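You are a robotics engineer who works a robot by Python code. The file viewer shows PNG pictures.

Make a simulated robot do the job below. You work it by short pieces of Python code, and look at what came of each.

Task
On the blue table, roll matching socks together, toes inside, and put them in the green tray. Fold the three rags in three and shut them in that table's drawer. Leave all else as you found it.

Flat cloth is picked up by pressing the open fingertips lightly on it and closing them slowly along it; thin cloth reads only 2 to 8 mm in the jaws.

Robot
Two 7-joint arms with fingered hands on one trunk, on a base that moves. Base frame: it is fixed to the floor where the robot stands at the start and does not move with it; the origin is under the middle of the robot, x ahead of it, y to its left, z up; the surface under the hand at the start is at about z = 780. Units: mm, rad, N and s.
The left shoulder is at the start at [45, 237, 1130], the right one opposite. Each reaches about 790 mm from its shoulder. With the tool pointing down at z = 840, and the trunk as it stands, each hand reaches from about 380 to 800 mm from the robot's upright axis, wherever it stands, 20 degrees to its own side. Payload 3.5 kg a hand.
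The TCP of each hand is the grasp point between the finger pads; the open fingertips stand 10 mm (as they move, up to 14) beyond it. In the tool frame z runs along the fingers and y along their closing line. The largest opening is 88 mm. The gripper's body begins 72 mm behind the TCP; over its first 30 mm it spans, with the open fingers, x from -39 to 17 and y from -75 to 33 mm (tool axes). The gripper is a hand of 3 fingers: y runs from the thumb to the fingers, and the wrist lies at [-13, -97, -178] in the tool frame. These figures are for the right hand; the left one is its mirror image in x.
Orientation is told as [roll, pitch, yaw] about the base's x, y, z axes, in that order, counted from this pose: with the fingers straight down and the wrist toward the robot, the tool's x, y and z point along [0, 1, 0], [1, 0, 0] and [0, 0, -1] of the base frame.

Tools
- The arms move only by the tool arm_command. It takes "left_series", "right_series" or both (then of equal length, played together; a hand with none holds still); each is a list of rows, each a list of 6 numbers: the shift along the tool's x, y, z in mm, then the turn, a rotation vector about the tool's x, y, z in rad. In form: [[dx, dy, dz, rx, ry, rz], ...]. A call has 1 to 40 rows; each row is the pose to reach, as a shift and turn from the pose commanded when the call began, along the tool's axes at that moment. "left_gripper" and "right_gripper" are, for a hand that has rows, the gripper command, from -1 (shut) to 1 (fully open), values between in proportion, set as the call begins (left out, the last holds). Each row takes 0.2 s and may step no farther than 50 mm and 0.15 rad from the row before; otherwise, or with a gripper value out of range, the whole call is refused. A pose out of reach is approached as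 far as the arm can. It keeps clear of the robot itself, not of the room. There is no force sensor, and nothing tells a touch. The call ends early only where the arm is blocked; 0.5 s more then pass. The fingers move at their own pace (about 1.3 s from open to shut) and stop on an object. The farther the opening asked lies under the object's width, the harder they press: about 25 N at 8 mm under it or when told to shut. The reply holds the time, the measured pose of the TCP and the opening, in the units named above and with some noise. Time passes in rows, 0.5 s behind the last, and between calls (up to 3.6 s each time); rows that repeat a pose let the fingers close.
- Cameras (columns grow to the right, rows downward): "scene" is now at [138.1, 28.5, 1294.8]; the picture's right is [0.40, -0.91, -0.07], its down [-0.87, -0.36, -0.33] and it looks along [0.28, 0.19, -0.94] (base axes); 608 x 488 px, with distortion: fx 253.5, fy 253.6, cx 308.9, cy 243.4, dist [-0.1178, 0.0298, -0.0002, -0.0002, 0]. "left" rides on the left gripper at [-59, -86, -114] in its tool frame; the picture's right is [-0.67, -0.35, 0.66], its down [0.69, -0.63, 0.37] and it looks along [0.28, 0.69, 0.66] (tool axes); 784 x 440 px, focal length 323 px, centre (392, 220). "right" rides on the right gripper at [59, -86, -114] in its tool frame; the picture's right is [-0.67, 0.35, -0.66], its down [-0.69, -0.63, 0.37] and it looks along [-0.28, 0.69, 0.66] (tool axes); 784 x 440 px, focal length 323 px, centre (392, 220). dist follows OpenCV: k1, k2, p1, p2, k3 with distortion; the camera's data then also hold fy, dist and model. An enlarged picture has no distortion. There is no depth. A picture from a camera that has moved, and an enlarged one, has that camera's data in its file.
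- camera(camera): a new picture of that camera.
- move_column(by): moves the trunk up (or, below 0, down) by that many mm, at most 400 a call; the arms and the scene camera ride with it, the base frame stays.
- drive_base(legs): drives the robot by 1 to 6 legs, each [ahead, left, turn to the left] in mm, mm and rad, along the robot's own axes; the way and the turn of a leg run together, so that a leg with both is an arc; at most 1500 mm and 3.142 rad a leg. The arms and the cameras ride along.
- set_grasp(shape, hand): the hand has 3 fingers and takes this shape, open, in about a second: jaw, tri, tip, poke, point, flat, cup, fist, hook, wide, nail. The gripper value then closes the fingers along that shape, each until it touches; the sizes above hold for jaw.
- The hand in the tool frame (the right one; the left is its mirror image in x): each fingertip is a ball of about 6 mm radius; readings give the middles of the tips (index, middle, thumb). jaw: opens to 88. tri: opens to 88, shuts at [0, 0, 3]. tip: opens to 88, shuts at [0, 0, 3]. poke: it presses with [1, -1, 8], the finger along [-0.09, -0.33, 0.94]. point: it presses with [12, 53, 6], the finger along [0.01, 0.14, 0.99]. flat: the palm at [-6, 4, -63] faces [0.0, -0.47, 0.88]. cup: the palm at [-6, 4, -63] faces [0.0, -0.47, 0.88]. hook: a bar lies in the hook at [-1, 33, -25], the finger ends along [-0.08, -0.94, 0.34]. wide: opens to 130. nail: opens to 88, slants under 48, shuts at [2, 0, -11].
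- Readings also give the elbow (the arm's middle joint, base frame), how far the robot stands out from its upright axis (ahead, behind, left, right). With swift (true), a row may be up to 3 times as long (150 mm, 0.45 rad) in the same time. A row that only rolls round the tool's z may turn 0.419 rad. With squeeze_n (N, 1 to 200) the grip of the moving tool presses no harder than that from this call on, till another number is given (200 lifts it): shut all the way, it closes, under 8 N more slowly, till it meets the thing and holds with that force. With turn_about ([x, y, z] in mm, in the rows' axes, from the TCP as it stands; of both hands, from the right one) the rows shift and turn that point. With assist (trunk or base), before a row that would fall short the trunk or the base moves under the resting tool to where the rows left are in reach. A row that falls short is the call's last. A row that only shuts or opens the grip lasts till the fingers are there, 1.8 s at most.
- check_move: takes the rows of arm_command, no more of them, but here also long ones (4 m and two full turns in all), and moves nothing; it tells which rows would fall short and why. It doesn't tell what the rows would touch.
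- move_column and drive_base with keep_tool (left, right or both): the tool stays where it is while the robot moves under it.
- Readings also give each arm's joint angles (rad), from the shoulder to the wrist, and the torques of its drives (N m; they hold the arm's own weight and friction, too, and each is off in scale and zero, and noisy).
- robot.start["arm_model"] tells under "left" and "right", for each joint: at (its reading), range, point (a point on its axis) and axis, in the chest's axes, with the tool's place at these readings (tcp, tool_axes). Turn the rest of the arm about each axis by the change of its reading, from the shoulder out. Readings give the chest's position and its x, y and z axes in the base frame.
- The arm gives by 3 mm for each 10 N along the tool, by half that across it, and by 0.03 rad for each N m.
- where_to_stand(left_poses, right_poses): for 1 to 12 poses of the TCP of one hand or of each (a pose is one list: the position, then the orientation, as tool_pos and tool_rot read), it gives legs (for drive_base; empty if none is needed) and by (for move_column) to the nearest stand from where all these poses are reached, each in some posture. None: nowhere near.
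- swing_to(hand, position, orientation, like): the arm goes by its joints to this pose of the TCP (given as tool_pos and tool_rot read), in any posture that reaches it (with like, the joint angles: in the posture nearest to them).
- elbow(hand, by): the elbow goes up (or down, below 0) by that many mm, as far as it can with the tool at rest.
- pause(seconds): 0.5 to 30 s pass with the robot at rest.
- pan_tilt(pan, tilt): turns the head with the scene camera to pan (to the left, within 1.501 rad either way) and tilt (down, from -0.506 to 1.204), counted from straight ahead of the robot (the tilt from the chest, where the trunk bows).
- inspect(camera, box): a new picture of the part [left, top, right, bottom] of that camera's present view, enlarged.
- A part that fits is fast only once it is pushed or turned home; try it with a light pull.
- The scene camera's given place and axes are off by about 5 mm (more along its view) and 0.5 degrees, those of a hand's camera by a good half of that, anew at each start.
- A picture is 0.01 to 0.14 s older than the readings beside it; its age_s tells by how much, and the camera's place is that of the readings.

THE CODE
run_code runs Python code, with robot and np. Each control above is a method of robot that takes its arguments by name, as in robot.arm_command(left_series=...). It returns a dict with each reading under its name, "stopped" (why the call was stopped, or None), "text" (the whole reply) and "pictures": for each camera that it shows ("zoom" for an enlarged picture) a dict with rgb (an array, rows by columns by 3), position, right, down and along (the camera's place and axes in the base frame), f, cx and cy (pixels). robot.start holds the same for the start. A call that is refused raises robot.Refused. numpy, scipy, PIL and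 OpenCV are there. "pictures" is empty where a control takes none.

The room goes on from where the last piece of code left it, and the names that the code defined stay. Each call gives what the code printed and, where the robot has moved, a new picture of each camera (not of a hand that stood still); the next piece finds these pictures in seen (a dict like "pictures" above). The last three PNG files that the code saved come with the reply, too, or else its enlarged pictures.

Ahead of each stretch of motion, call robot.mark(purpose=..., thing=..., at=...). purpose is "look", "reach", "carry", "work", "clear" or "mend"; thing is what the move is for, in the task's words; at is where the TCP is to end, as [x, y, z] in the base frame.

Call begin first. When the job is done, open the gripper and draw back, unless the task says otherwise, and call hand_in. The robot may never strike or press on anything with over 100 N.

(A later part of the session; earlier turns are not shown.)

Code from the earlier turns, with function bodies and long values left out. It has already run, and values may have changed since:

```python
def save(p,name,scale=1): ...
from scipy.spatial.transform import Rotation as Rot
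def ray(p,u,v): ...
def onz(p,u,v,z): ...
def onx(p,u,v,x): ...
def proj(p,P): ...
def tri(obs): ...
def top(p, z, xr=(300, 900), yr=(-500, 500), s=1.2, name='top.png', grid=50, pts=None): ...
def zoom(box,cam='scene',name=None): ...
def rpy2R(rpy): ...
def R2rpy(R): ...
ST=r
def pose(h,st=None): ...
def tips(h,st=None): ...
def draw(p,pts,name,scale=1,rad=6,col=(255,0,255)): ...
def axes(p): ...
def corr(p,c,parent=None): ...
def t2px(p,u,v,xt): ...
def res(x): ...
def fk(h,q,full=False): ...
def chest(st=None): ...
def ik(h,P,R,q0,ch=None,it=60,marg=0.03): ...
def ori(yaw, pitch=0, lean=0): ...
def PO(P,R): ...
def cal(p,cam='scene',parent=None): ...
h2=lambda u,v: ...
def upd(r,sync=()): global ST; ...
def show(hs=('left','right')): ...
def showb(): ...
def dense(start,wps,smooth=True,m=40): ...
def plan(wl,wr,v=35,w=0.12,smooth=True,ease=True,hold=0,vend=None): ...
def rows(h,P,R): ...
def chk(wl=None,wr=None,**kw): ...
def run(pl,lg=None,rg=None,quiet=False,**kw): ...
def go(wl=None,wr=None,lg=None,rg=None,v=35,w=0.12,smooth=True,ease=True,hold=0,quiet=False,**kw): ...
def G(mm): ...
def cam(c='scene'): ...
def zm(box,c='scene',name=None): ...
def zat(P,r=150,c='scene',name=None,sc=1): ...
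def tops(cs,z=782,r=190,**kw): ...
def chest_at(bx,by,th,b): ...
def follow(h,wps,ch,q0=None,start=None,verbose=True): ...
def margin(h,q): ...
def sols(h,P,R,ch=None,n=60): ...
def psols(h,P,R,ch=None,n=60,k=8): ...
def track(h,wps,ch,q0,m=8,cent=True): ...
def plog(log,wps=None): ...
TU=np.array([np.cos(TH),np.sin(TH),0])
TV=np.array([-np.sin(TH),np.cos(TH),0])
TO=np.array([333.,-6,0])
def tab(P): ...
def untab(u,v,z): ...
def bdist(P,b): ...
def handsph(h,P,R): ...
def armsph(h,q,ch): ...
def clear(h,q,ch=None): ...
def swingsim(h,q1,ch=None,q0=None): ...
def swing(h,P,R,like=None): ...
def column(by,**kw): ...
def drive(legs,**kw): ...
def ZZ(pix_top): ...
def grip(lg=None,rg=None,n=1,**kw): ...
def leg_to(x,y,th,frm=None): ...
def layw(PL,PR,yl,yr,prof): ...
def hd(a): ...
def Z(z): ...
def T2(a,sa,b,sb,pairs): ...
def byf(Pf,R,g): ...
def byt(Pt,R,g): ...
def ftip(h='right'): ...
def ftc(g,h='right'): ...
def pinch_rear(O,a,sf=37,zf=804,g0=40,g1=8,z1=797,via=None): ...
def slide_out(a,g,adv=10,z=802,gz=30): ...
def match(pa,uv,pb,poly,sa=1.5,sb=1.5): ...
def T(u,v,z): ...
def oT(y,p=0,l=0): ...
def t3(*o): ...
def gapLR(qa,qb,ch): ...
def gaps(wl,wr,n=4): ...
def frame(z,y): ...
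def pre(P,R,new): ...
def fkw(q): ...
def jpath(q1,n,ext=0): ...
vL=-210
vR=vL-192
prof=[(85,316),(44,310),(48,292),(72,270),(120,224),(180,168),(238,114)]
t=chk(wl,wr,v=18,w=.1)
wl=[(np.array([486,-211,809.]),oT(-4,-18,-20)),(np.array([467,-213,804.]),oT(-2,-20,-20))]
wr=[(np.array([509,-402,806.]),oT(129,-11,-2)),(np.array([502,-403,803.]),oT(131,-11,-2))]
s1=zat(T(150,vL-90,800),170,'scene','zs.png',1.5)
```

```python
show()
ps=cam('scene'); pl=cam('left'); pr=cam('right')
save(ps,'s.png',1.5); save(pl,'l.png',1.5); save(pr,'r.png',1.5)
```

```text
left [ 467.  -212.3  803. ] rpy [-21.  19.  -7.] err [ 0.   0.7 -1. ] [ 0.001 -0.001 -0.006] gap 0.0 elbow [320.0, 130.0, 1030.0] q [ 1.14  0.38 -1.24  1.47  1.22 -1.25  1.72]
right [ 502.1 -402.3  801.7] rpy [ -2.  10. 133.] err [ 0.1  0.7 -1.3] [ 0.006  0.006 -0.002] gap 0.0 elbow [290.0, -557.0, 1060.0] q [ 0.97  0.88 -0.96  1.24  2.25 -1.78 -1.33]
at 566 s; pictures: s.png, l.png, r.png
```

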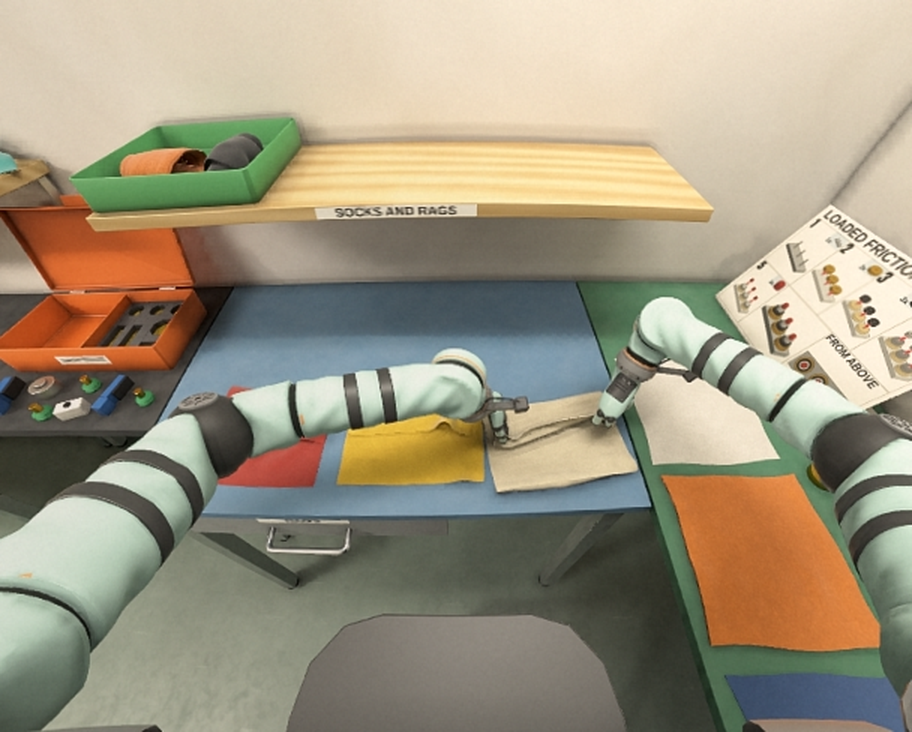

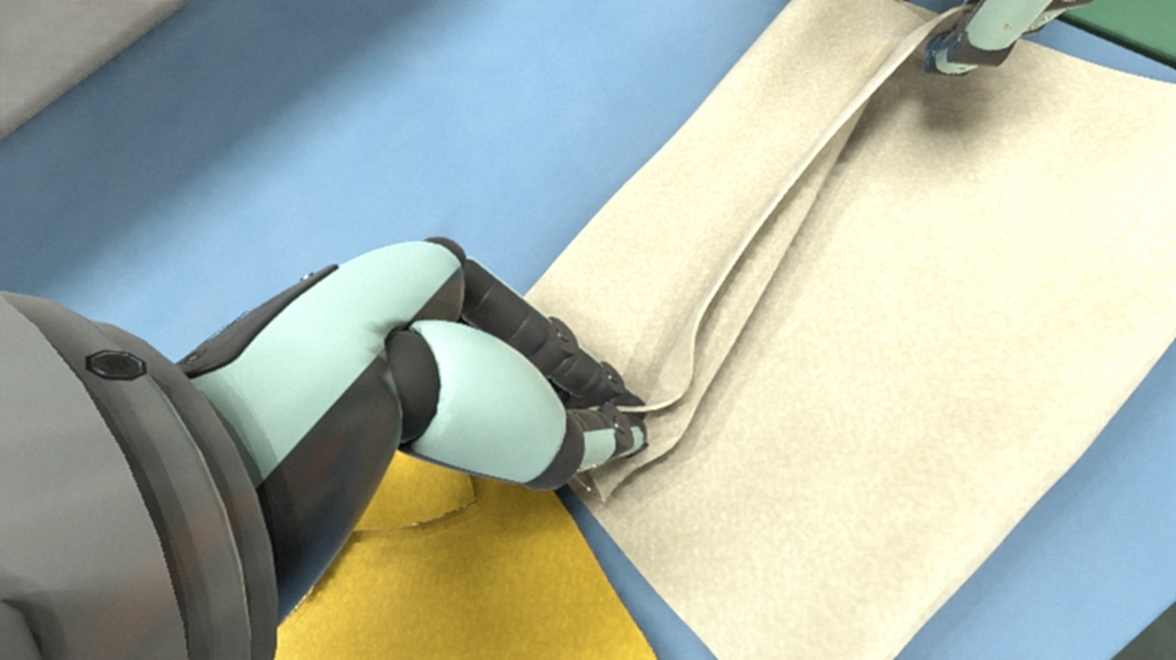

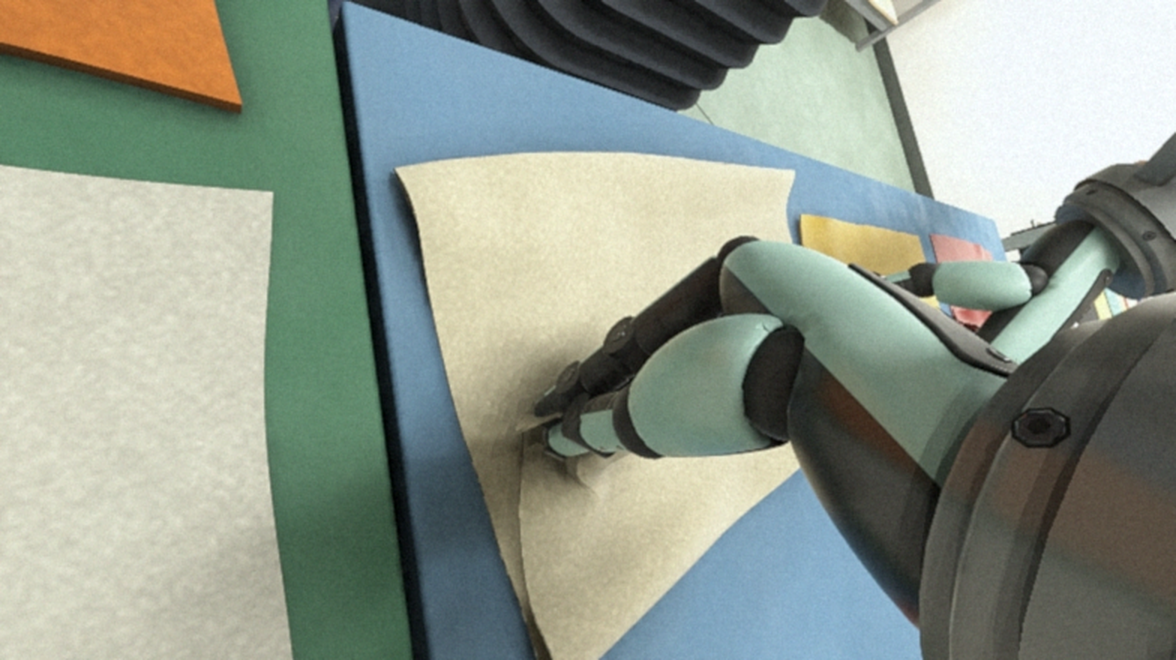

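```python
z1=zat([480,-320,785],170,'scene','z1.png',1.5)
top([z1],783,xr=(330,650),yr=(-480,-140),s=2.6,grid=50,name='top.png')
z2=zm([250,60,560,240],'right'); save(z2,'z2.png',1.5)
```

```text
at 566 s; pictures: z1.png, top.png, z2.png
```

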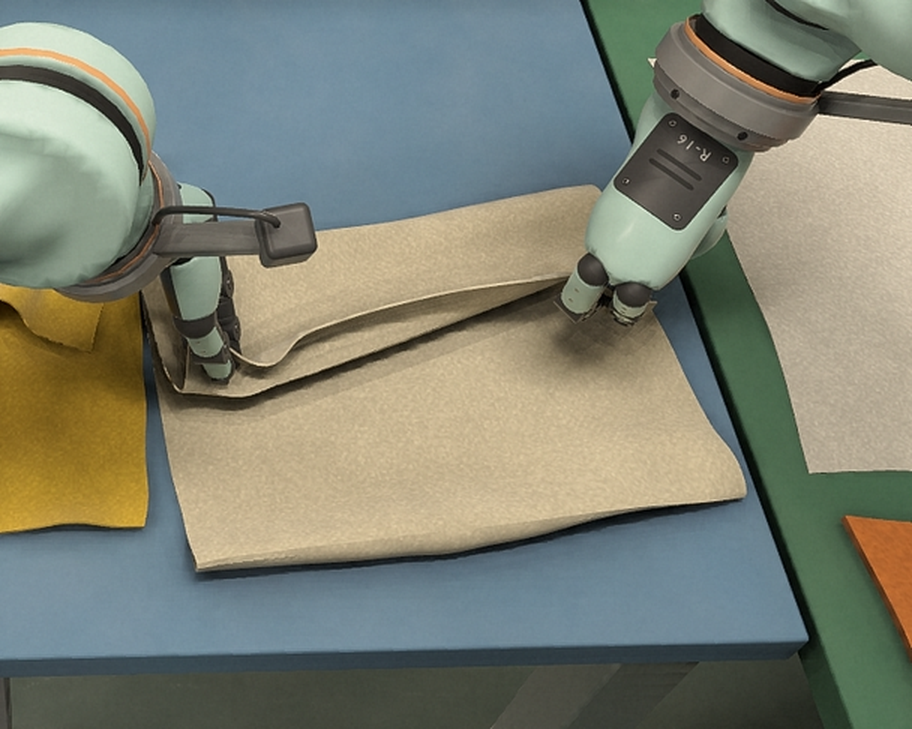

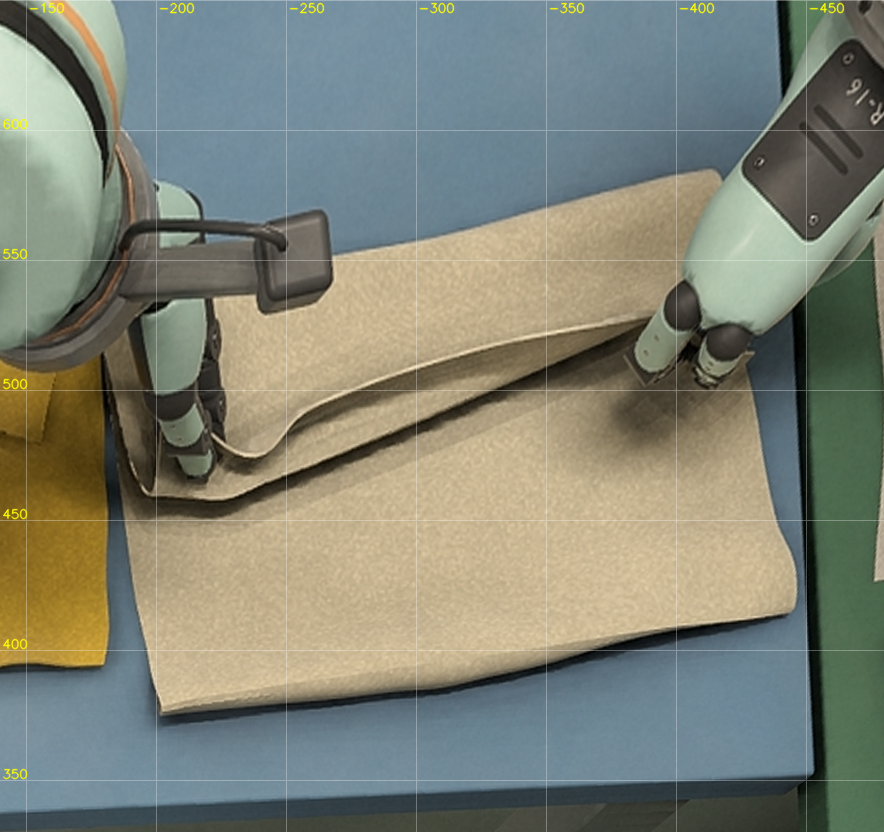

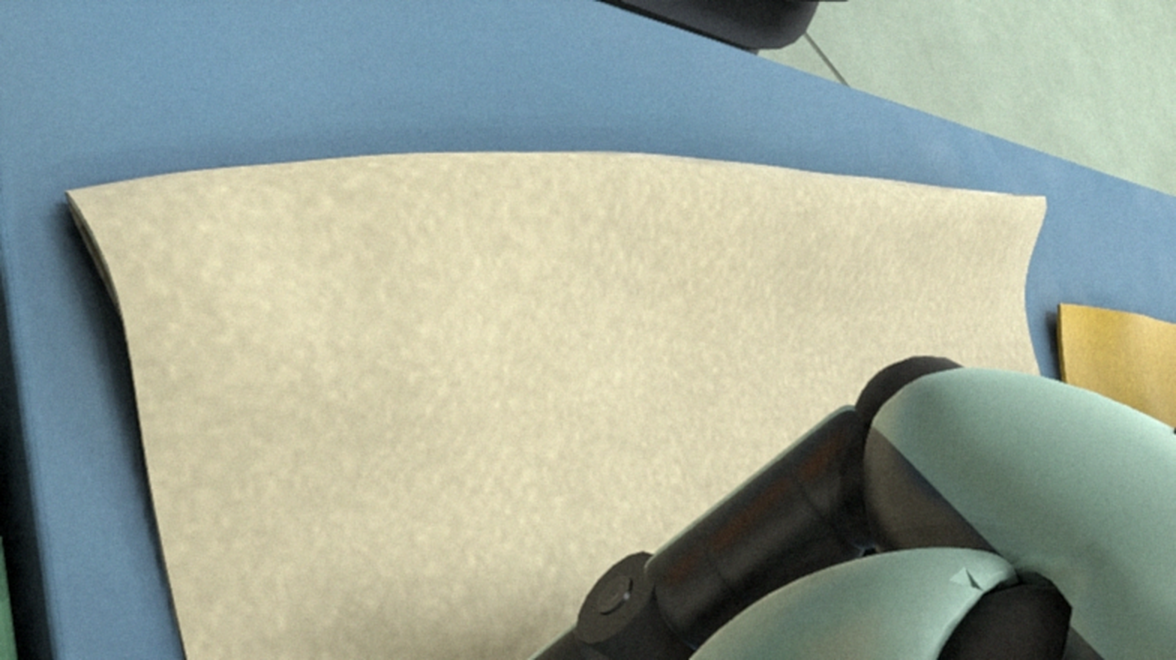

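```python
def uv_(P): d=np.array(P)[:2]-TO[:2]; return np.array([d@TU[:2],d@TV[:2],P[2]]).round(0)
for n in ['wl','wr']:
    if n in globals():
        print(n); 
        for w in globals()[n]: print('  ',uv_(w[0]))
for uv in [(712,208),(650,146),(88,218)]:
    print(onz(ps,uv[0]/1.5,uv[1]/1.5,1120))
z3=zm([380,150,560,330],'left'); save(z3,'z3.png',1.5)
z4=zm([300,230,480,380],'right'); save(z4,'z4.png',1.5)
```

```text
wl
   [ 143. -212.  809.]
   [ 124. -213.  804.]
wr
   [ 157. -404.  806.]
   [ 150. -405.  803.]
[ 687.042 -525.124 1120.   ]
[ 954.338 -513.568 1120.   ]
[ 640.911  446.065 1120.   ]
at 566 s; pictures: z3.png, z4.png
```

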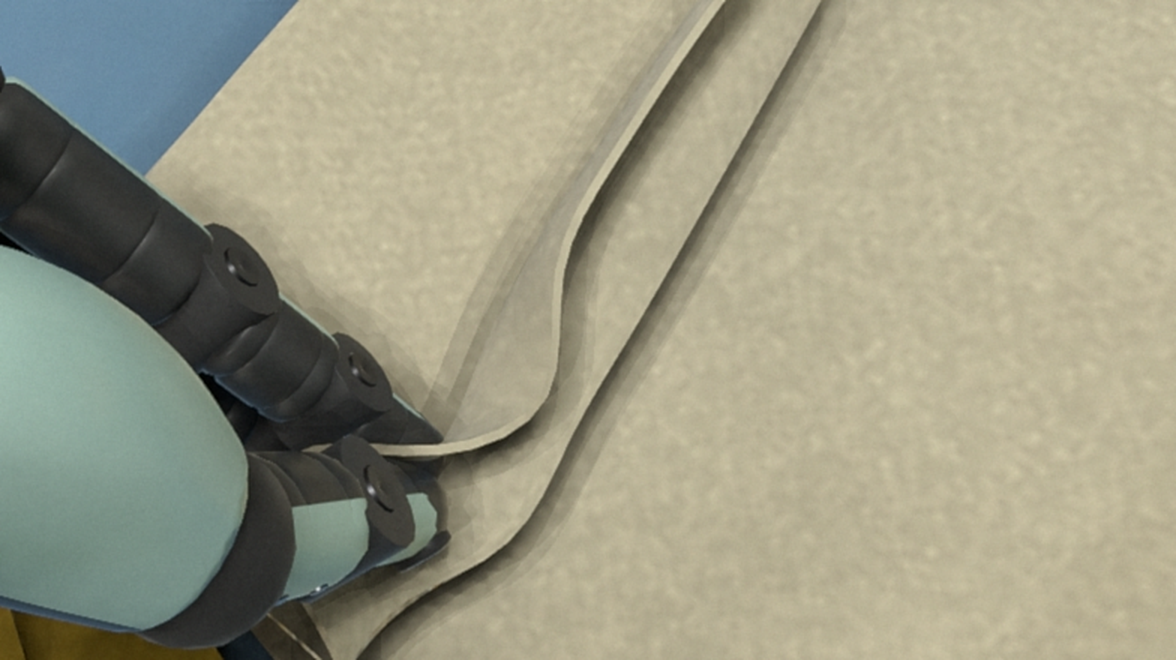

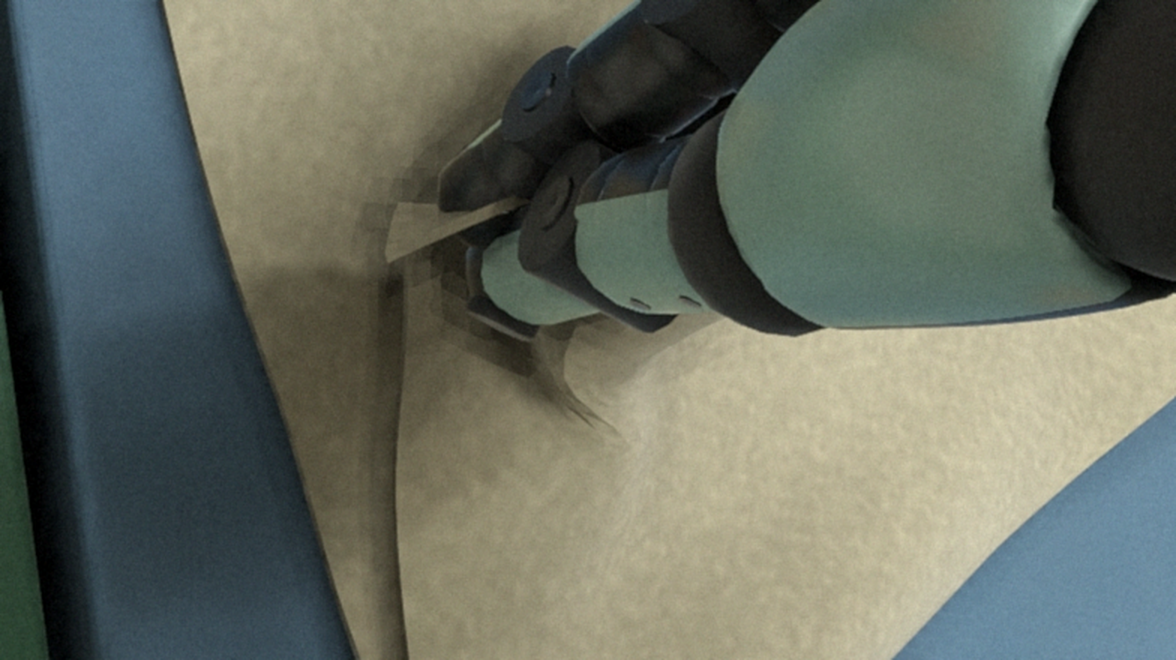

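```python
wl=[(T(112,-209,808),oT(-4,-24,-18)),(T(99,-207,803),oT(-4,-28,-16))]
wr=[(T(145,-408,806),oT(133,-8,0)),(T(140,-411,803),oT(135,-5,2))]
t=chk(wl,wr,v=14,w=.08); print(gaps(wl,wr))
if 'short' not in t:
    robot.mark(purpose='work',thing='white rag',at=[float(x) for x in wl[-1][0]])
    go(wl,wr,v=14,w=.08)
    z1=zat([480,-320,785],170,'scene','z1.png',1.5)
    top([z1],785,xr=(330,650),yr=(-480,-140),s=2.6,grid=50,name='top.png')
```

```text
4 rows: every row is in reach
left fingertips at the last pose, as now bent (base frame): [[441.0, -213.0, 801.0], [440.0, -200.0, 796.0], [436.0, -208.0, 803.0]]
right fingertips at the last pose, as now bent (base frame): [[489.0, -415.0, 799.0], [497.0, -401.0, 796.0], [496.0, -410.0, 799.0]]
([140, 143], [201, 208])
left [ 442.2 -209.4  802.7] rpy [-18.  27.  -9.] err [ 0.6 -1.3 -0.3] [-0.002  0.     0.005] gap 0.0 elbow [326.0, 121.0, 1039.0] q [ 1.18  0.36 -1.25  1.44  1.43 -1.36  1.66]
right [ 492.3 -407.6  802.3] rpy [  2.   5. 138.] err [ 0.1  2.3 -0.7] [ 0.004 -0.     0.001] gap 0.0 elbow [300.0, -545.0, 1062.0] q [ 1.01  0.84 -1.    1.12  2.4  -1.95 -1.36]
at 567 s; pictures: scene, right, left, z1.png, top.png
```

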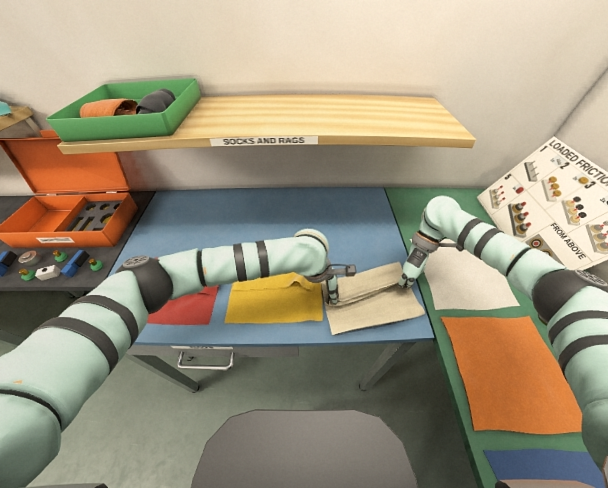

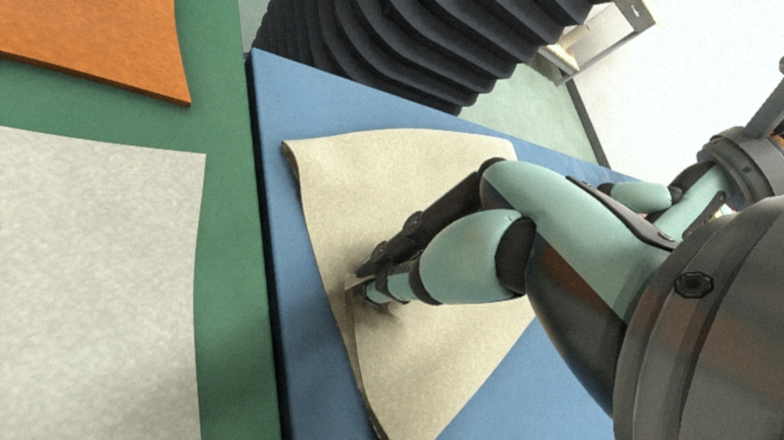

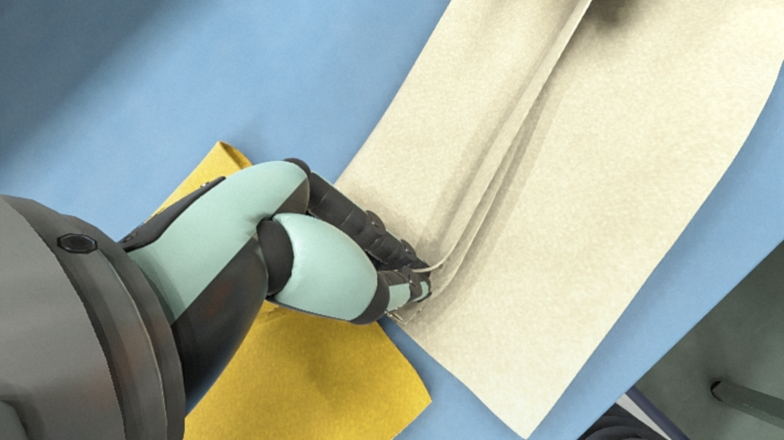

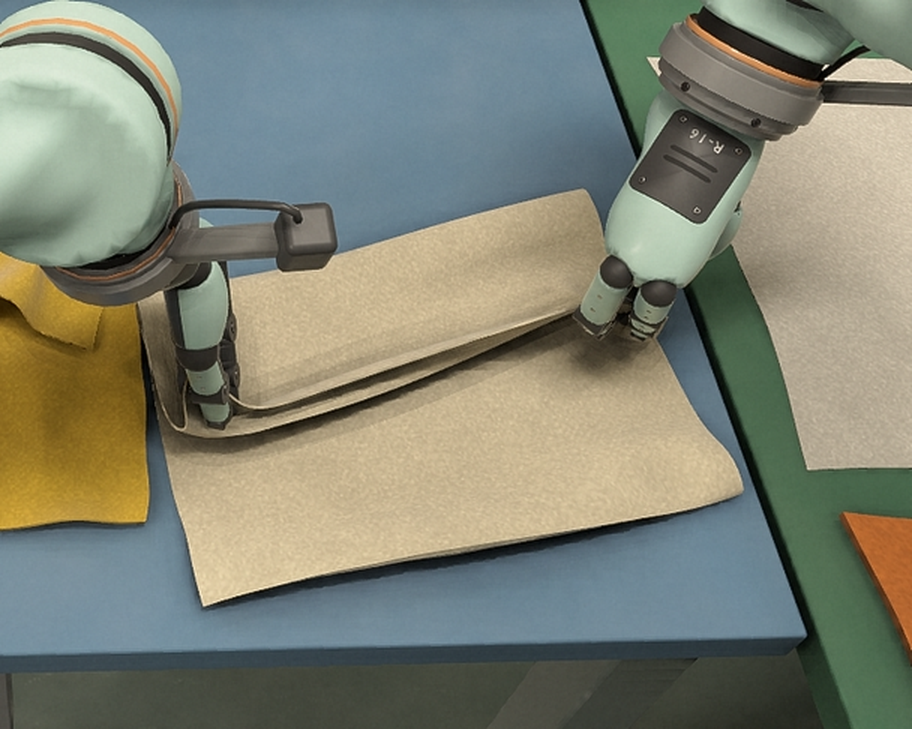

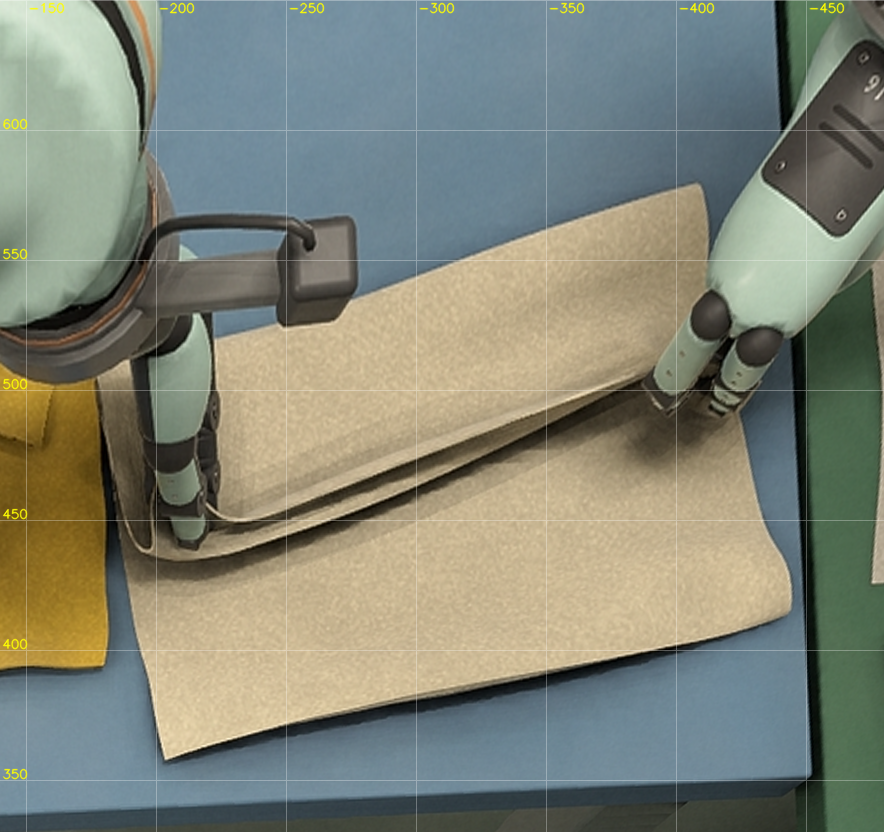

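```python
def tilt(R,a):
    # swing fingers forward (away from robot) by a degrees about the table's v axis
    return Rot.from_rotvec(-np.radians(a)*np.array([TV[0],TV[1],0.])).as_matrix()@R
print(tilt(oT(0),30)[:,2])
qa=np.array(ST['left_joint angles']); qb=np.array(ST['right_joint angles']); ch=chest()
def rep(h,wps,q0=None,ch_=None):
    q0=np.array(ST[h+'_joint angles']) if q0 is None else q0
    ch_=ch_ or chest()
    L=track(h,wps,ch_,q0)
    for w,(e,er,m,q,pts) in zip(wps,L):
        W=pts@ch_[1].T+ch_[0]
        print(h,uv_(w[0]),'e',round(float(e),1),round(float(er),3),'margin',np.round(m,2),'q',q.round(2),'wrist',W[5].round(0),'elbow',W[3].round(0))
    return L
vl,vr=-216,-412
def LR(u,z,a,ul=0,ll=-10,yr=140): return (T(u+ul,vl,z),tilt(oT(-4,0,ll),a)),(T(u,vr,z),tilt(oT(yr,0,0),a))
P_=[LR(175,870,0,-35),LR(185,940,12,-15),LR(140,1030,30),LR(60,1105,45),LR(35,1085,42),LR(90,1025,32),LR(170,945,20),LR(245,868,12),LR(205,858,0),LR(165,825,-5)]
rep('left',[p[0] for p in P_]); rep('right',[p[1] for p in P_]);
```

```text
[ 0.499  0.024 -0.866]
left [ 140. -216.  870.] e 0.0 0.0 margin 0.77 q [ 1.28  0.37 -1.31  1.67  1.02 -1.6   2.1 ] wrist [ 523. -305. 2158.] elbow [ 472.  -24. 2188.]
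left [ 170. -216.  940.] e 0.1 0.0 margin 0.77 q [ 1.35  0.4  -1.24  1.74  0.94 -1.71  2.13] wrist [ 525. -306. 2205.] elbow [ 482.  -22. 2210.]
left [ 140. -216. 1030.] e 0.1 0.001 margin 0.51 q [ 1.36  0.38 -1.18  2.    0.85 -2.11  2.29] wrist [ 461. -310. 2257.] elbow [ 484.  -27. 2213.]
left [  60. -216. 1105.] e 0.0 0.0 margin 0.21 q [ 1.18  0.13 -1.06  2.24  0.73 -2.66  2.26] wrist [ 364. -318. 2297.] elbow [ 450.  -84. 2153.]
left [  35. -216. 1085.] e 0.0 0.0 margin 0.24 q [ 0.97 -0.   -1.04  2.27  0.48 -2.58  2.01] wrist [ 342. -320. 2289.] elbow [ 399. -109. 2103.]
left [  90. -216. 1025.] e 0.0 0.0 margin 0.4 q [ 0.96  0.13 -0.98  2.12  0.52 -2.28  1.96] wrist [ 407. -315. 2252.] elbow [ 405.  -69. 2102.]
left [ 170. -216.  945.] e 0.0 0.0 margin 0.64 q [ 1.03  0.24 -0.97  1.78  0.59 -1.82  1.86] wrist [ 504. -307. 2193.] elbow [ 426.  -40. 2123.]
left [ 245. -216.  868.] e 0.0 0.0 margin 0.62 q [ 1.12  0.22 -1.03  1.32  0.6  -1.36  1.68] wrist [ 591. -300. 2125.] elbow [ 443.  -54. 2142.]
left [ 205. -216.  858.] e 0.0 0.0 margin 0.62 q [ 1.1   0.21 -0.97  1.37  0.84 -1.52  1.67] wrist [ 586. -301. 2139.] elbow [ 440.  -53. 2138.]
left [ 165. -216.  825.] e 0.0 0.0 margin 0.61 q [ 1.02  0.21 -1.01  1.43  0.88 -1.57  1.73] wrist [ 559. -302. 2116.] elbow [ 424.  -49. 2120.]
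right [ 175. -412.  870.] e 0.0 0.0 margin 0.2 q [ 1.19  0.76 -0.98  0.84  2.67 -2.3  -1.33] wrist [ 755. -587. 2136.] elbow [ 485. -649. 2214.]
right [ 185. -412.  940.] e 0.1 0.0 margin 0.29 q [ 1.18  0.94 -0.85  1.19  2.57 -2.17 -1.27] wrist [ 736. -589. 2222.] elbow [ 470. -695. 2241.]
right [ 140. -412. 1030.] e 0.0 0.0 margin 0.41 q [ 1.06  1.26 -0.64  1.77  2.45 -1.91 -1.22] wrist [ 643. -597. 2328.] elbow [ 415. -766. 2285.]
right [  60. -412. 1105.] e 0.0 0.0 margin 0.3 q [ 0.83  1.64 -0.3   2.21  2.44 -1.58 -1.27] wrist [ 522. -606. 2407.] elbow [ 329. -814. 2358.]
right [  35. -412. 1085.] e 0.1 0.0 margin 0.24 q [ 0.69  1.71 -0.23  2.28  2.46 -1.51 -1.31] wrist [ 505. -608. 2392.] elbow [ 310. -818. 2369.]
right [  90. -412. 1025.] e 0.0 0.0 margin 0.45 q [ 0.91  1.4  -0.55  2.01  2.41 -1.76 -1.22] wrist [ 586. -601. 2329.] elbow [ 375. -794. 2297.]
right [ 170. -412.  945.] e 0.0 0.0 margin 0.43 q [ 1.08  1.06 -0.79  1.45  2.43 -1.97 -1.32] wrist [ 696. -592. 2236.] elbow [ 443. -729. 2243.]
right [ 245. -412.  868.] e 0.2 0.0 margin 0.37 q [ 1.31  0.57 -0.84  0.41  2.33 -2.16 -1.7 ] wrist [ 787. -585. 2144.] elbow [ 511. -586. 2224.]
right [ 205. -412.  858.] e 0.6 0.001 margin 0.16 q [ 1.34  0.47 -0.75  0.19  2.39 -2.45 -1.56] wrist [ 782. -585. 2121.] elbow [ 515. -557. 2223.]
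right [ 165. -412.  825.] e 0.1 0.0 margin 0.35 q [ 1.13  0.58 -0.73  0.58  2.52 -2.51 -1.3 ] wrist [ 754. -587. 2083.] elbow [ 484. -608. 2180.]
at 567 s; pictures: none, as the robot has not moved
```

```python
def rep(h,wps,q0=None,ch_=None):
    q0=np.array(ST[h+'_joint angles']) if q0 is None else q0
    ch_=ch_ or chest()
    L=track(h,wps,ch_,q0)
    for w,(e,er,m,q,W) in zip(wps,L):
        print(h,uv_(w[0]),'e',round(float(e),1),round(float(er),3),'margin',np.round(m,2),'q',q.round(2),'wrist',W[5].round(0),'elbow',W[3].round(0))
    return L
def LR(u,z,a,ul=0,ll=-10,yr=132,ar=None): return (T(u+ul,vl,z),tilt(oT(-4,0,ll),a)),(T(u,vr,z),tilt(oT(yr,0,0),a if ar is None else ar))
P_=[LR(165,870,-10,-35,ar=10),LR(170,940,8,-15,ar=18),LR(125,1030,22,ar=28),LR(55,1100,35),LR(35,1085,33),LR(90,1025,25,ar=30),LR(170,945,15,ar=28),LR(240,872,8,ar=28),LR(200,860,-5,ar=18),LR(165,830,-15,ar=8),LR(150,810,-20,ar=2)]
rep('left',[p[0] for p in P_]); rep('right',[p[1] for p in P_]); showb()
print({k:v for k,v in ST.items() if 'stand' in k or 'out' in k})
```

```text
left [ 130. -216.  870.] e 0.0 0.0 margin 0.78 q [ 1.32  0.37 -1.28  1.6   1.24 -1.56  2.02] wrist [ 409. -169. 1056.] elbow [ 344.  111. 1078.]
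left [ 155. -216.  940.] e 0.1 0.0 margin 0.75 q [ 1.39  0.42 -1.27  1.77  1.05 -1.72  2.17] wrist [ 379. -170. 1098.] elbow [ 352.  116. 1103.]
left [ 125. -216. 1030.] e 0.0 0.001 margin 0.5 q [ 1.46  0.42 -1.2   2.01  1.09 -2.11  2.39] wrist [ 314. -173. 1155.] elbow [ 357.  110. 1126.]
left [  55. -216. 1100.] e 1.1 0.004 margin 0.03 q [ 1.58  0.32 -1.19  2.24  1.52 -2.83  2.97] wrist [ 221. -177. 1188.] elbow [ 362.   71. 1154.]
left [  35. -216. 1085.] e 9.3 0.03 margin 0.03 q [ 1.53  0.31 -1.2   2.27  1.51 -2.83  2.97] wrist [ 214. -173. 1178.] elbow [ 360.   71. 1138.]
left [  90. -216. 1025.] e 0.1 0.001 margin 0.4 q [ 1.46  0.38 -1.26  2.11  1.14 -2.3   2.59] wrist [ 273. -175. 1142.] elbow [ 357.   99. 1121.]
left [ 170. -216.  945.] e 0.0 0.0 margin 0.75 q [ 1.37  0.41 -1.28  1.77  0.9  -1.72  2.18] wrist [ 376. -170. 1088.] elbow [ 349.  116. 1096.]
left [ 240. -216.  872.] e 0.0 0.0 margin 0.71 q [ 1.33  0.31 -1.3   1.32  0.85 -1.29  1.86] wrist [ 464. -166. 1030.] elbow [ 345.   91. 1077.]
left [ 200. -216.  860.] e 0.1 0.0 margin 0.72 q [ 1.32  0.32 -1.25  1.34  1.11 -1.38  1.8 ] wrist [ 462. -166. 1040.] elbow [ 344.   93. 1074.]
left [ 165. -216.  830.] e 0.1 0.0 margin 0.69 q [ 1.27  0.29 -1.24  1.32  1.26 -1.41  1.76] wrist [ 460. -166. 1021.] elbow [ 338.   91. 1060.]
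left [ 150. -216.  810.] e 0.0 0.0 margin 0.67 q [ 1.24  0.27 -1.24  1.27  1.32 -1.41  1.72] wrist [ 462. -166. 1004.] elbow [ 333.   87. 1050.]
right [ 165. -412.  870.] e 0.1 0.0 margin 0.43 q [ 1.02  0.94 -0.85  1.23  2.43 -1.94 -1.33] wrist [ 562. -471. 1058.] elbow [ 293. -569. 1083.]
right [ 170. -412.  940.] e 0.1 0.0 margin 0.44 q [ 1.04  1.06 -0.76  1.44  2.42 -1.91 -1.25] wrist [ 541. -472. 1132.] elbow [ 281. -593. 1110.]
right [ 125. -412. 1030.] e 0.0 0.0 margin 0.4 q [ 1.    1.31 -0.6   1.82  2.46 -1.8  -1.15] wrist [ 462. -476. 1222.] elbow [ 235. -639. 1155.]
right [  55. -412. 1100.] e 0.0 0.0 margin 0.29 q [ 0.89  1.61 -0.38  2.13  2.57 -1.65 -1.14] wrist [ 369. -480. 1288.] elbow [ 167. -670. 1213.]
right [  35. -412. 1085.] e 0.0 0.0 margin 0.28 q [ 0.79  1.66 -0.33  2.19  2.58 -1.6  -1.17] wrist [ 356. -481. 1275.] elbow [ 151. -674. 1217.]
right [  90. -412. 1025.] e 0.0 0.0 margin 0.45 q [ 0.86  1.4  -0.51  1.99  2.42 -1.7  -1.16] wrist [ 421. -478. 1216.] elbow [ 204. -657. 1158.]
right [ 170. -412.  945.] e 0.0 0.0 margin 0.62 q [ 0.92  1.11 -0.64  1.61  2.24 -1.76 -1.31] wrist [ 507. -474. 1137.] elbow [ 258. -612. 1100.]
right [ 240. -412.  872.] e 0.0 0.0 margin 0.78 q [ 0.99  0.83 -0.66  1.14  2.08 -1.75 -1.58] wrist [ 577. -470. 1064.] elbow [ 301. -548. 1063.]
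right [ 200. -412.  860.] e 0.0 0.0 margin 0.63 q [ 0.97  0.85 -0.7   1.16  2.23 -1.9  -1.43] wrist [ 571. -471. 1052.] elbow [ 296. -554. 1061.]
right [ 165. -412.  830.] e 0.0 0.0 margin 0.52 q [ 0.95  0.82 -0.75  1.11  2.34 -2.01 -1.35] wrist [ 569. -471. 1017.] elbow [ 294. -548. 1050.]
right [ 150. -412.  810.] e 0.0 0.0 margin 0.47 q [ 0.95  0.77 -0.77  1.01  2.39 -2.1  -1.32] wrist [ 573. -471.  990.] elbow [ 298. -536. 1042.]
base [0.4, -144.6, 0.034] chest [9.6, -148.8, 1169.5] 6.9 travel [-245.0, 209.0] out [620.0, 260.0, 320.0, 470.0] head [0.0, 0.749] t 566.8
{"left joints allow a turn about the tool's z of": [1.745, -1.396], "right joints allow a turn about the tool's z of": [4.538, -2.443], 'stands out': [620.0, 260.0, 320.0, 470.0]}
at 567 s; pictures: none, as the robot has not moved
```

```python
def LR(u,z,a,ul=0,ll=-10,yr=132,ar=None,yl=-4): return (T(u+ul,vl,z),tilt(oT(yl,0,ll),a)),(T(u,vr,z),tilt(oT(yr,0,0),a if ar is None else ar))
vl,vr=-214,-412
P_=[LR(170,868,-8,-42,ar=10,ll=-14),LR(185,940,14,-22,ar=20,yl=-8),LR(140,1030,34,-4,ar=28,yl=-14),LR(62,1105,50,ar=36,yl=-18)]
wl=[p[0] for p in P_]; wr=[p[1] for p in P_]
rep('left',wl); rep('right',wr)
t=chk(wl,wr,v=28,w=.1); print(gaps(wl,wr))
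if 'short' not in t:
    robot.mark(purpose='mend',thing='white rag',at=[float(x) for x in wl[-1][0]])
    go(wl,wr,v=28,w=.1)
    z1=zat([420,-310,950],260,'scene','z1.png',1.5)
```

```text
left [ 128. -214.  868.] e 0.0 0.0 margin 0.81 q [ 1.26  0.41 -1.26  1.67  1.14 -1.52  2.05] wrist [ 400. -155. 1049.] elbow [ 338.  125. 1066.]
left [ 163. -214.  940.] e 0.2 0.0 margin 0.72 q [ 1.35  0.43 -1.27  1.79  0.9  -1.67  2.09] wrist [ 374. -162. 1086.] elbow [ 347.  124. 1092.]
left [ 136. -214. 1030.] e 0.1 0.001 margin 0.45 q [ 1.39  0.46 -1.24  2.06  0.76 -1.94  2.12] wrist [ 310. -156. 1127.] elbow [ 351.  128. 1108.]
left [  62. -214. 1105.] e 0.0 0.0 margin 0.2 q [ 1.33  0.31 -1.16  2.31  0.73 -2.42  2.1 ] wrist [ 219. -154. 1156.] elbow [ 346.   92. 1081.]
right [ 170. -412.  868.] e 0.1 0.0 margin 0.44 q [ 1.03  0.92 -0.85  1.2   2.43 -1.94 -1.34] wrist [ 567. -471. 1056.] elbow [ 297. -564. 1082.]
right [ 185. -412.  940.] e 0.1 0.0 margin 0.48 q [ 1.05  1.03 -0.74  1.39  2.38 -1.91 -1.29] wrist [ 549. -472. 1133.] elbow [ 287. -587. 1107.]
right [ 140. -412. 1030.] e 0.0 0.0 margin 0.41 q [ 1.03  1.27 -0.62  1.76  2.45 -1.84 -1.16] wrist [ 477. -475. 1222.] elbow [ 246. -631. 1152.]
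right [  62. -412. 1105.] e 0.0 0.0 margin 0.3 q [ 0.92  1.59 -0.38  2.11  2.57 -1.67 -1.14] wrist [ 373. -480. 1293.] elbow [ 172. -668. 1211.]
17 rows: every row is in reach
left fingertips at the last pose, as now bent (base frame): [[406.0, -223.0, 1103.0], [410.0, -208.0, 1103.0], [403.0, -217.0, 1100.0]]
right fingertips at the last pose, as now bent (base frame): [[414.0, -419.0, 1100.0], [421.0, -405.0, 1102.0], [419.0, -415.0, 1104.0]]
([142, 142, 143, 142, 141, 139, 138, 138, 138, 138, 137, 136, 135, 135], [207, 204, 202, 201, 200, 199, 199, 198, 198, 198, 198, 198, 198, 198])
left [ 405.1 -216.5 1104.6] rpy [ 10. -47. -24.] err [ 0.1  0.3 -0.4] [ 0.002  0.002 -0.004] gap 0.0 elbow [356.0, 96.0, 1116.0] q [ 1.45  0.36 -1.23  2.32  0.86 -2.46  2.27]
right [ 415.4 -414.8 1103.7] rpy [-28.  23. 129.] err [ 1.1 -0.2 -1.3] [-0.001  0.003 -0.001] gap 0.0 elbow [162.0, -666.0, 1232.0] q [ 1.02  1.66 -0.53  2.12  2.58 -1.58 -1.21]
at 571 s; pictures: scene, right, left, z1.png
```

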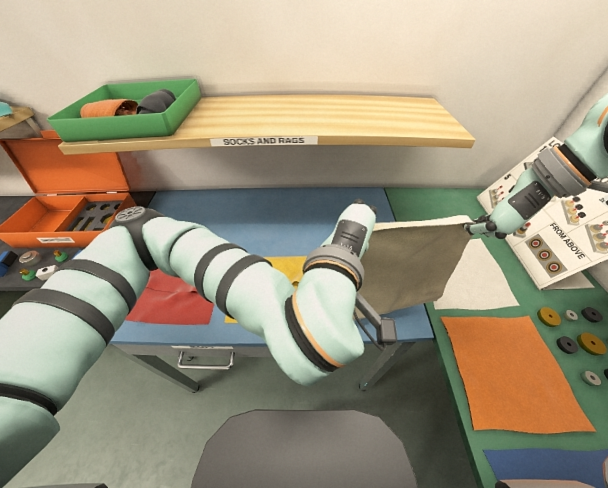

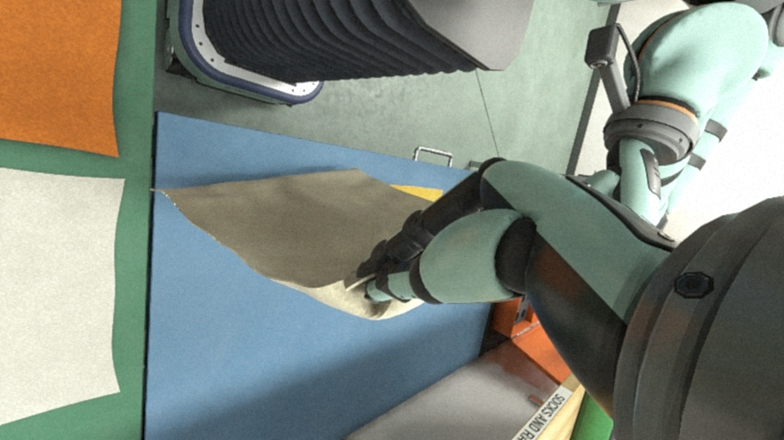

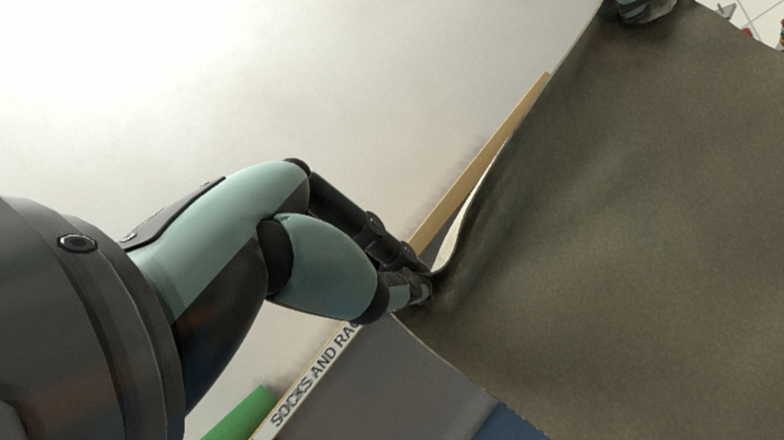

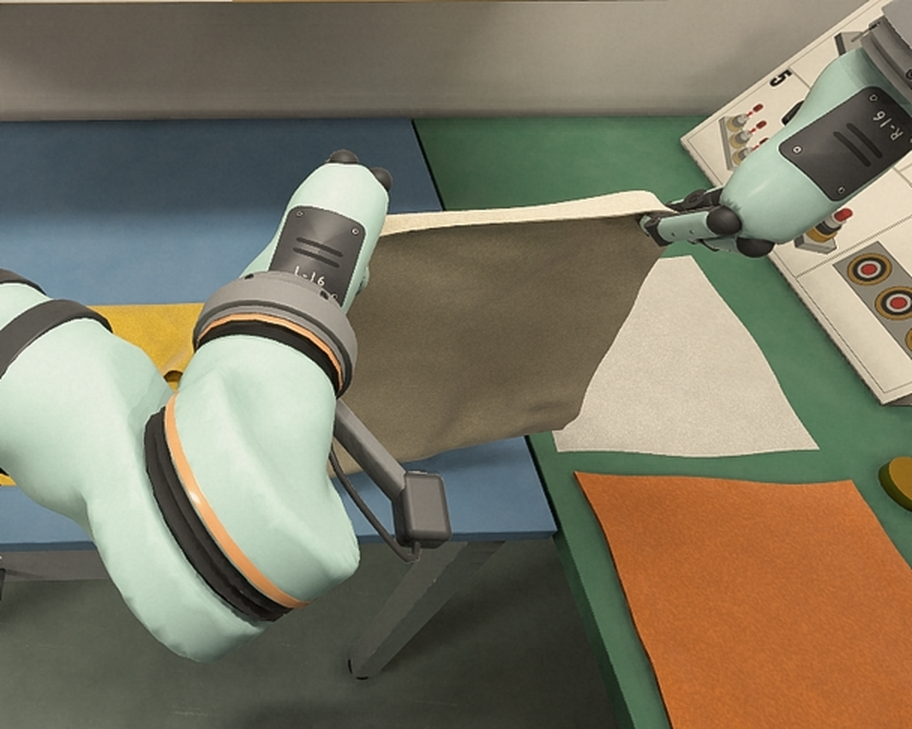

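```python
za=zat([430,-340,810],130,'scene','za.png',1.5)
zb=zm([120,110,420,290],'right'); save(zb,'zb.png',1.5)
pl=cam('left'); save(pl,'l.png',1.5)
```

```text
at 575 s; pictures: za.png, zb.png, l.png
```

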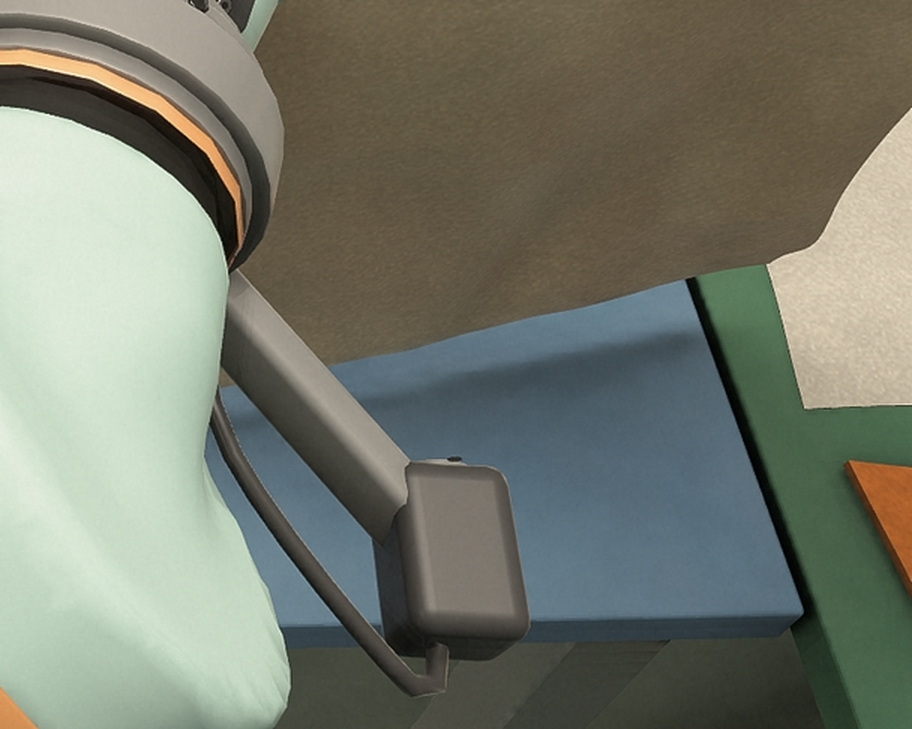

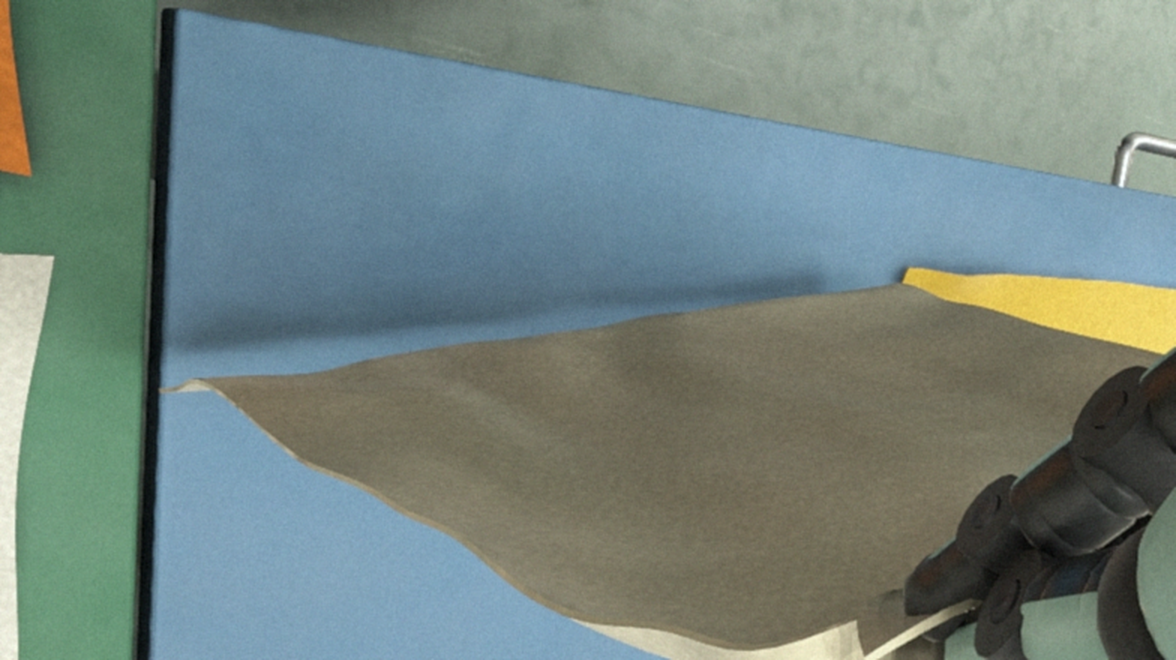

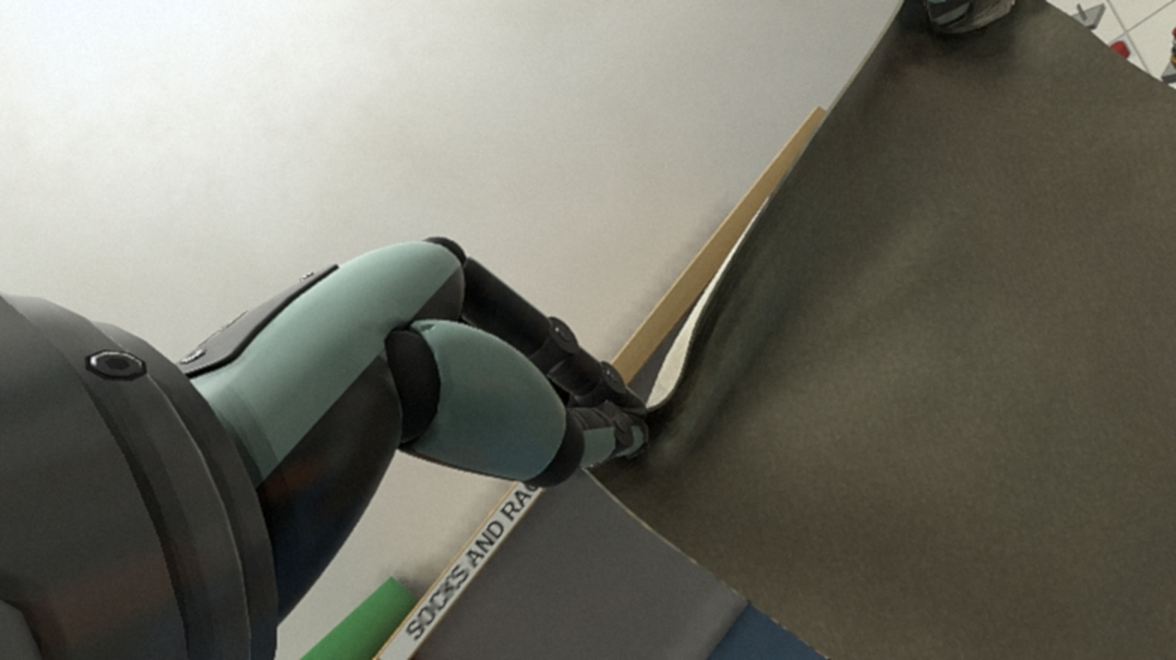

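```python
hemA=[(221,387),(335,364),(420,347),(520,318),(600,302),(690,278),(768,264),(818,243)]
for uv in [(160,391),(200,379),(330,372),(480,343),(640,318),(800,296),(900,284)]:
    P,e,q=match(zb,uv,za,hemA); print(uv,P.round(0),uv_(P),round(float(e),1),q)
for uv in [(170,340),(500,308),(820,280)]: print('shadow',uv_(onz(zb,uv[0]/1.5,uv[1]/1.5,780)))
for uv in [(215,425),(450,375),(700,340)]: print('shadow',uv_(onz(za,uv[0]/1.5,uv[1]/1.5,780)))
```

```text
(160, 391) [ 450. -460.  854.] [  95. -459.  854.] 1.7 [813. 245.]
(200, 379) [ 443. -454.  866.] [  89. -453.  866.] 1.5 [816. 244.]
(330, 372) [ 443. -422.  847.] [  90. -421.  847.] 0.0 [703. 276.]
(480, 343) [ 432. -383.  847.] [  81. -382.  847.] 0.0 [597. 303.]
(640, 318) [ 422. -327.  831.] [  74. -325.  831.] 0.0 [423. 346.]
(800, 296) [ 409. -262.  827.] [  63. -259.  827.] 0.0 [237. 384.]
(900, 284) [ 392. -248.  865.] [  48. -245.  865.] 3.5 [221. 387.]
shadow [  96. -446.  780.]
shadow [  82. -351.  780.]
shadow [  63. -219.  780.]
shadow [  71. -260.  780.]
shadow [  88. -350.  780.]
shadow [ 100. -447.  780.]
at 575 s; pictures: none, as the robot has not moved
```

```python
zc=zat([430,-440,990],170,'scene','zc.png',1.5)
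zd=zm([130,160,450,345],'right'); save(zd,'zd.png',1.5)
ze=zat([420,-420,1100],50,'scene','ze.png',1.5)
```

```text
at 575 s; pictures: zc.png, zd.png, ze.png
```

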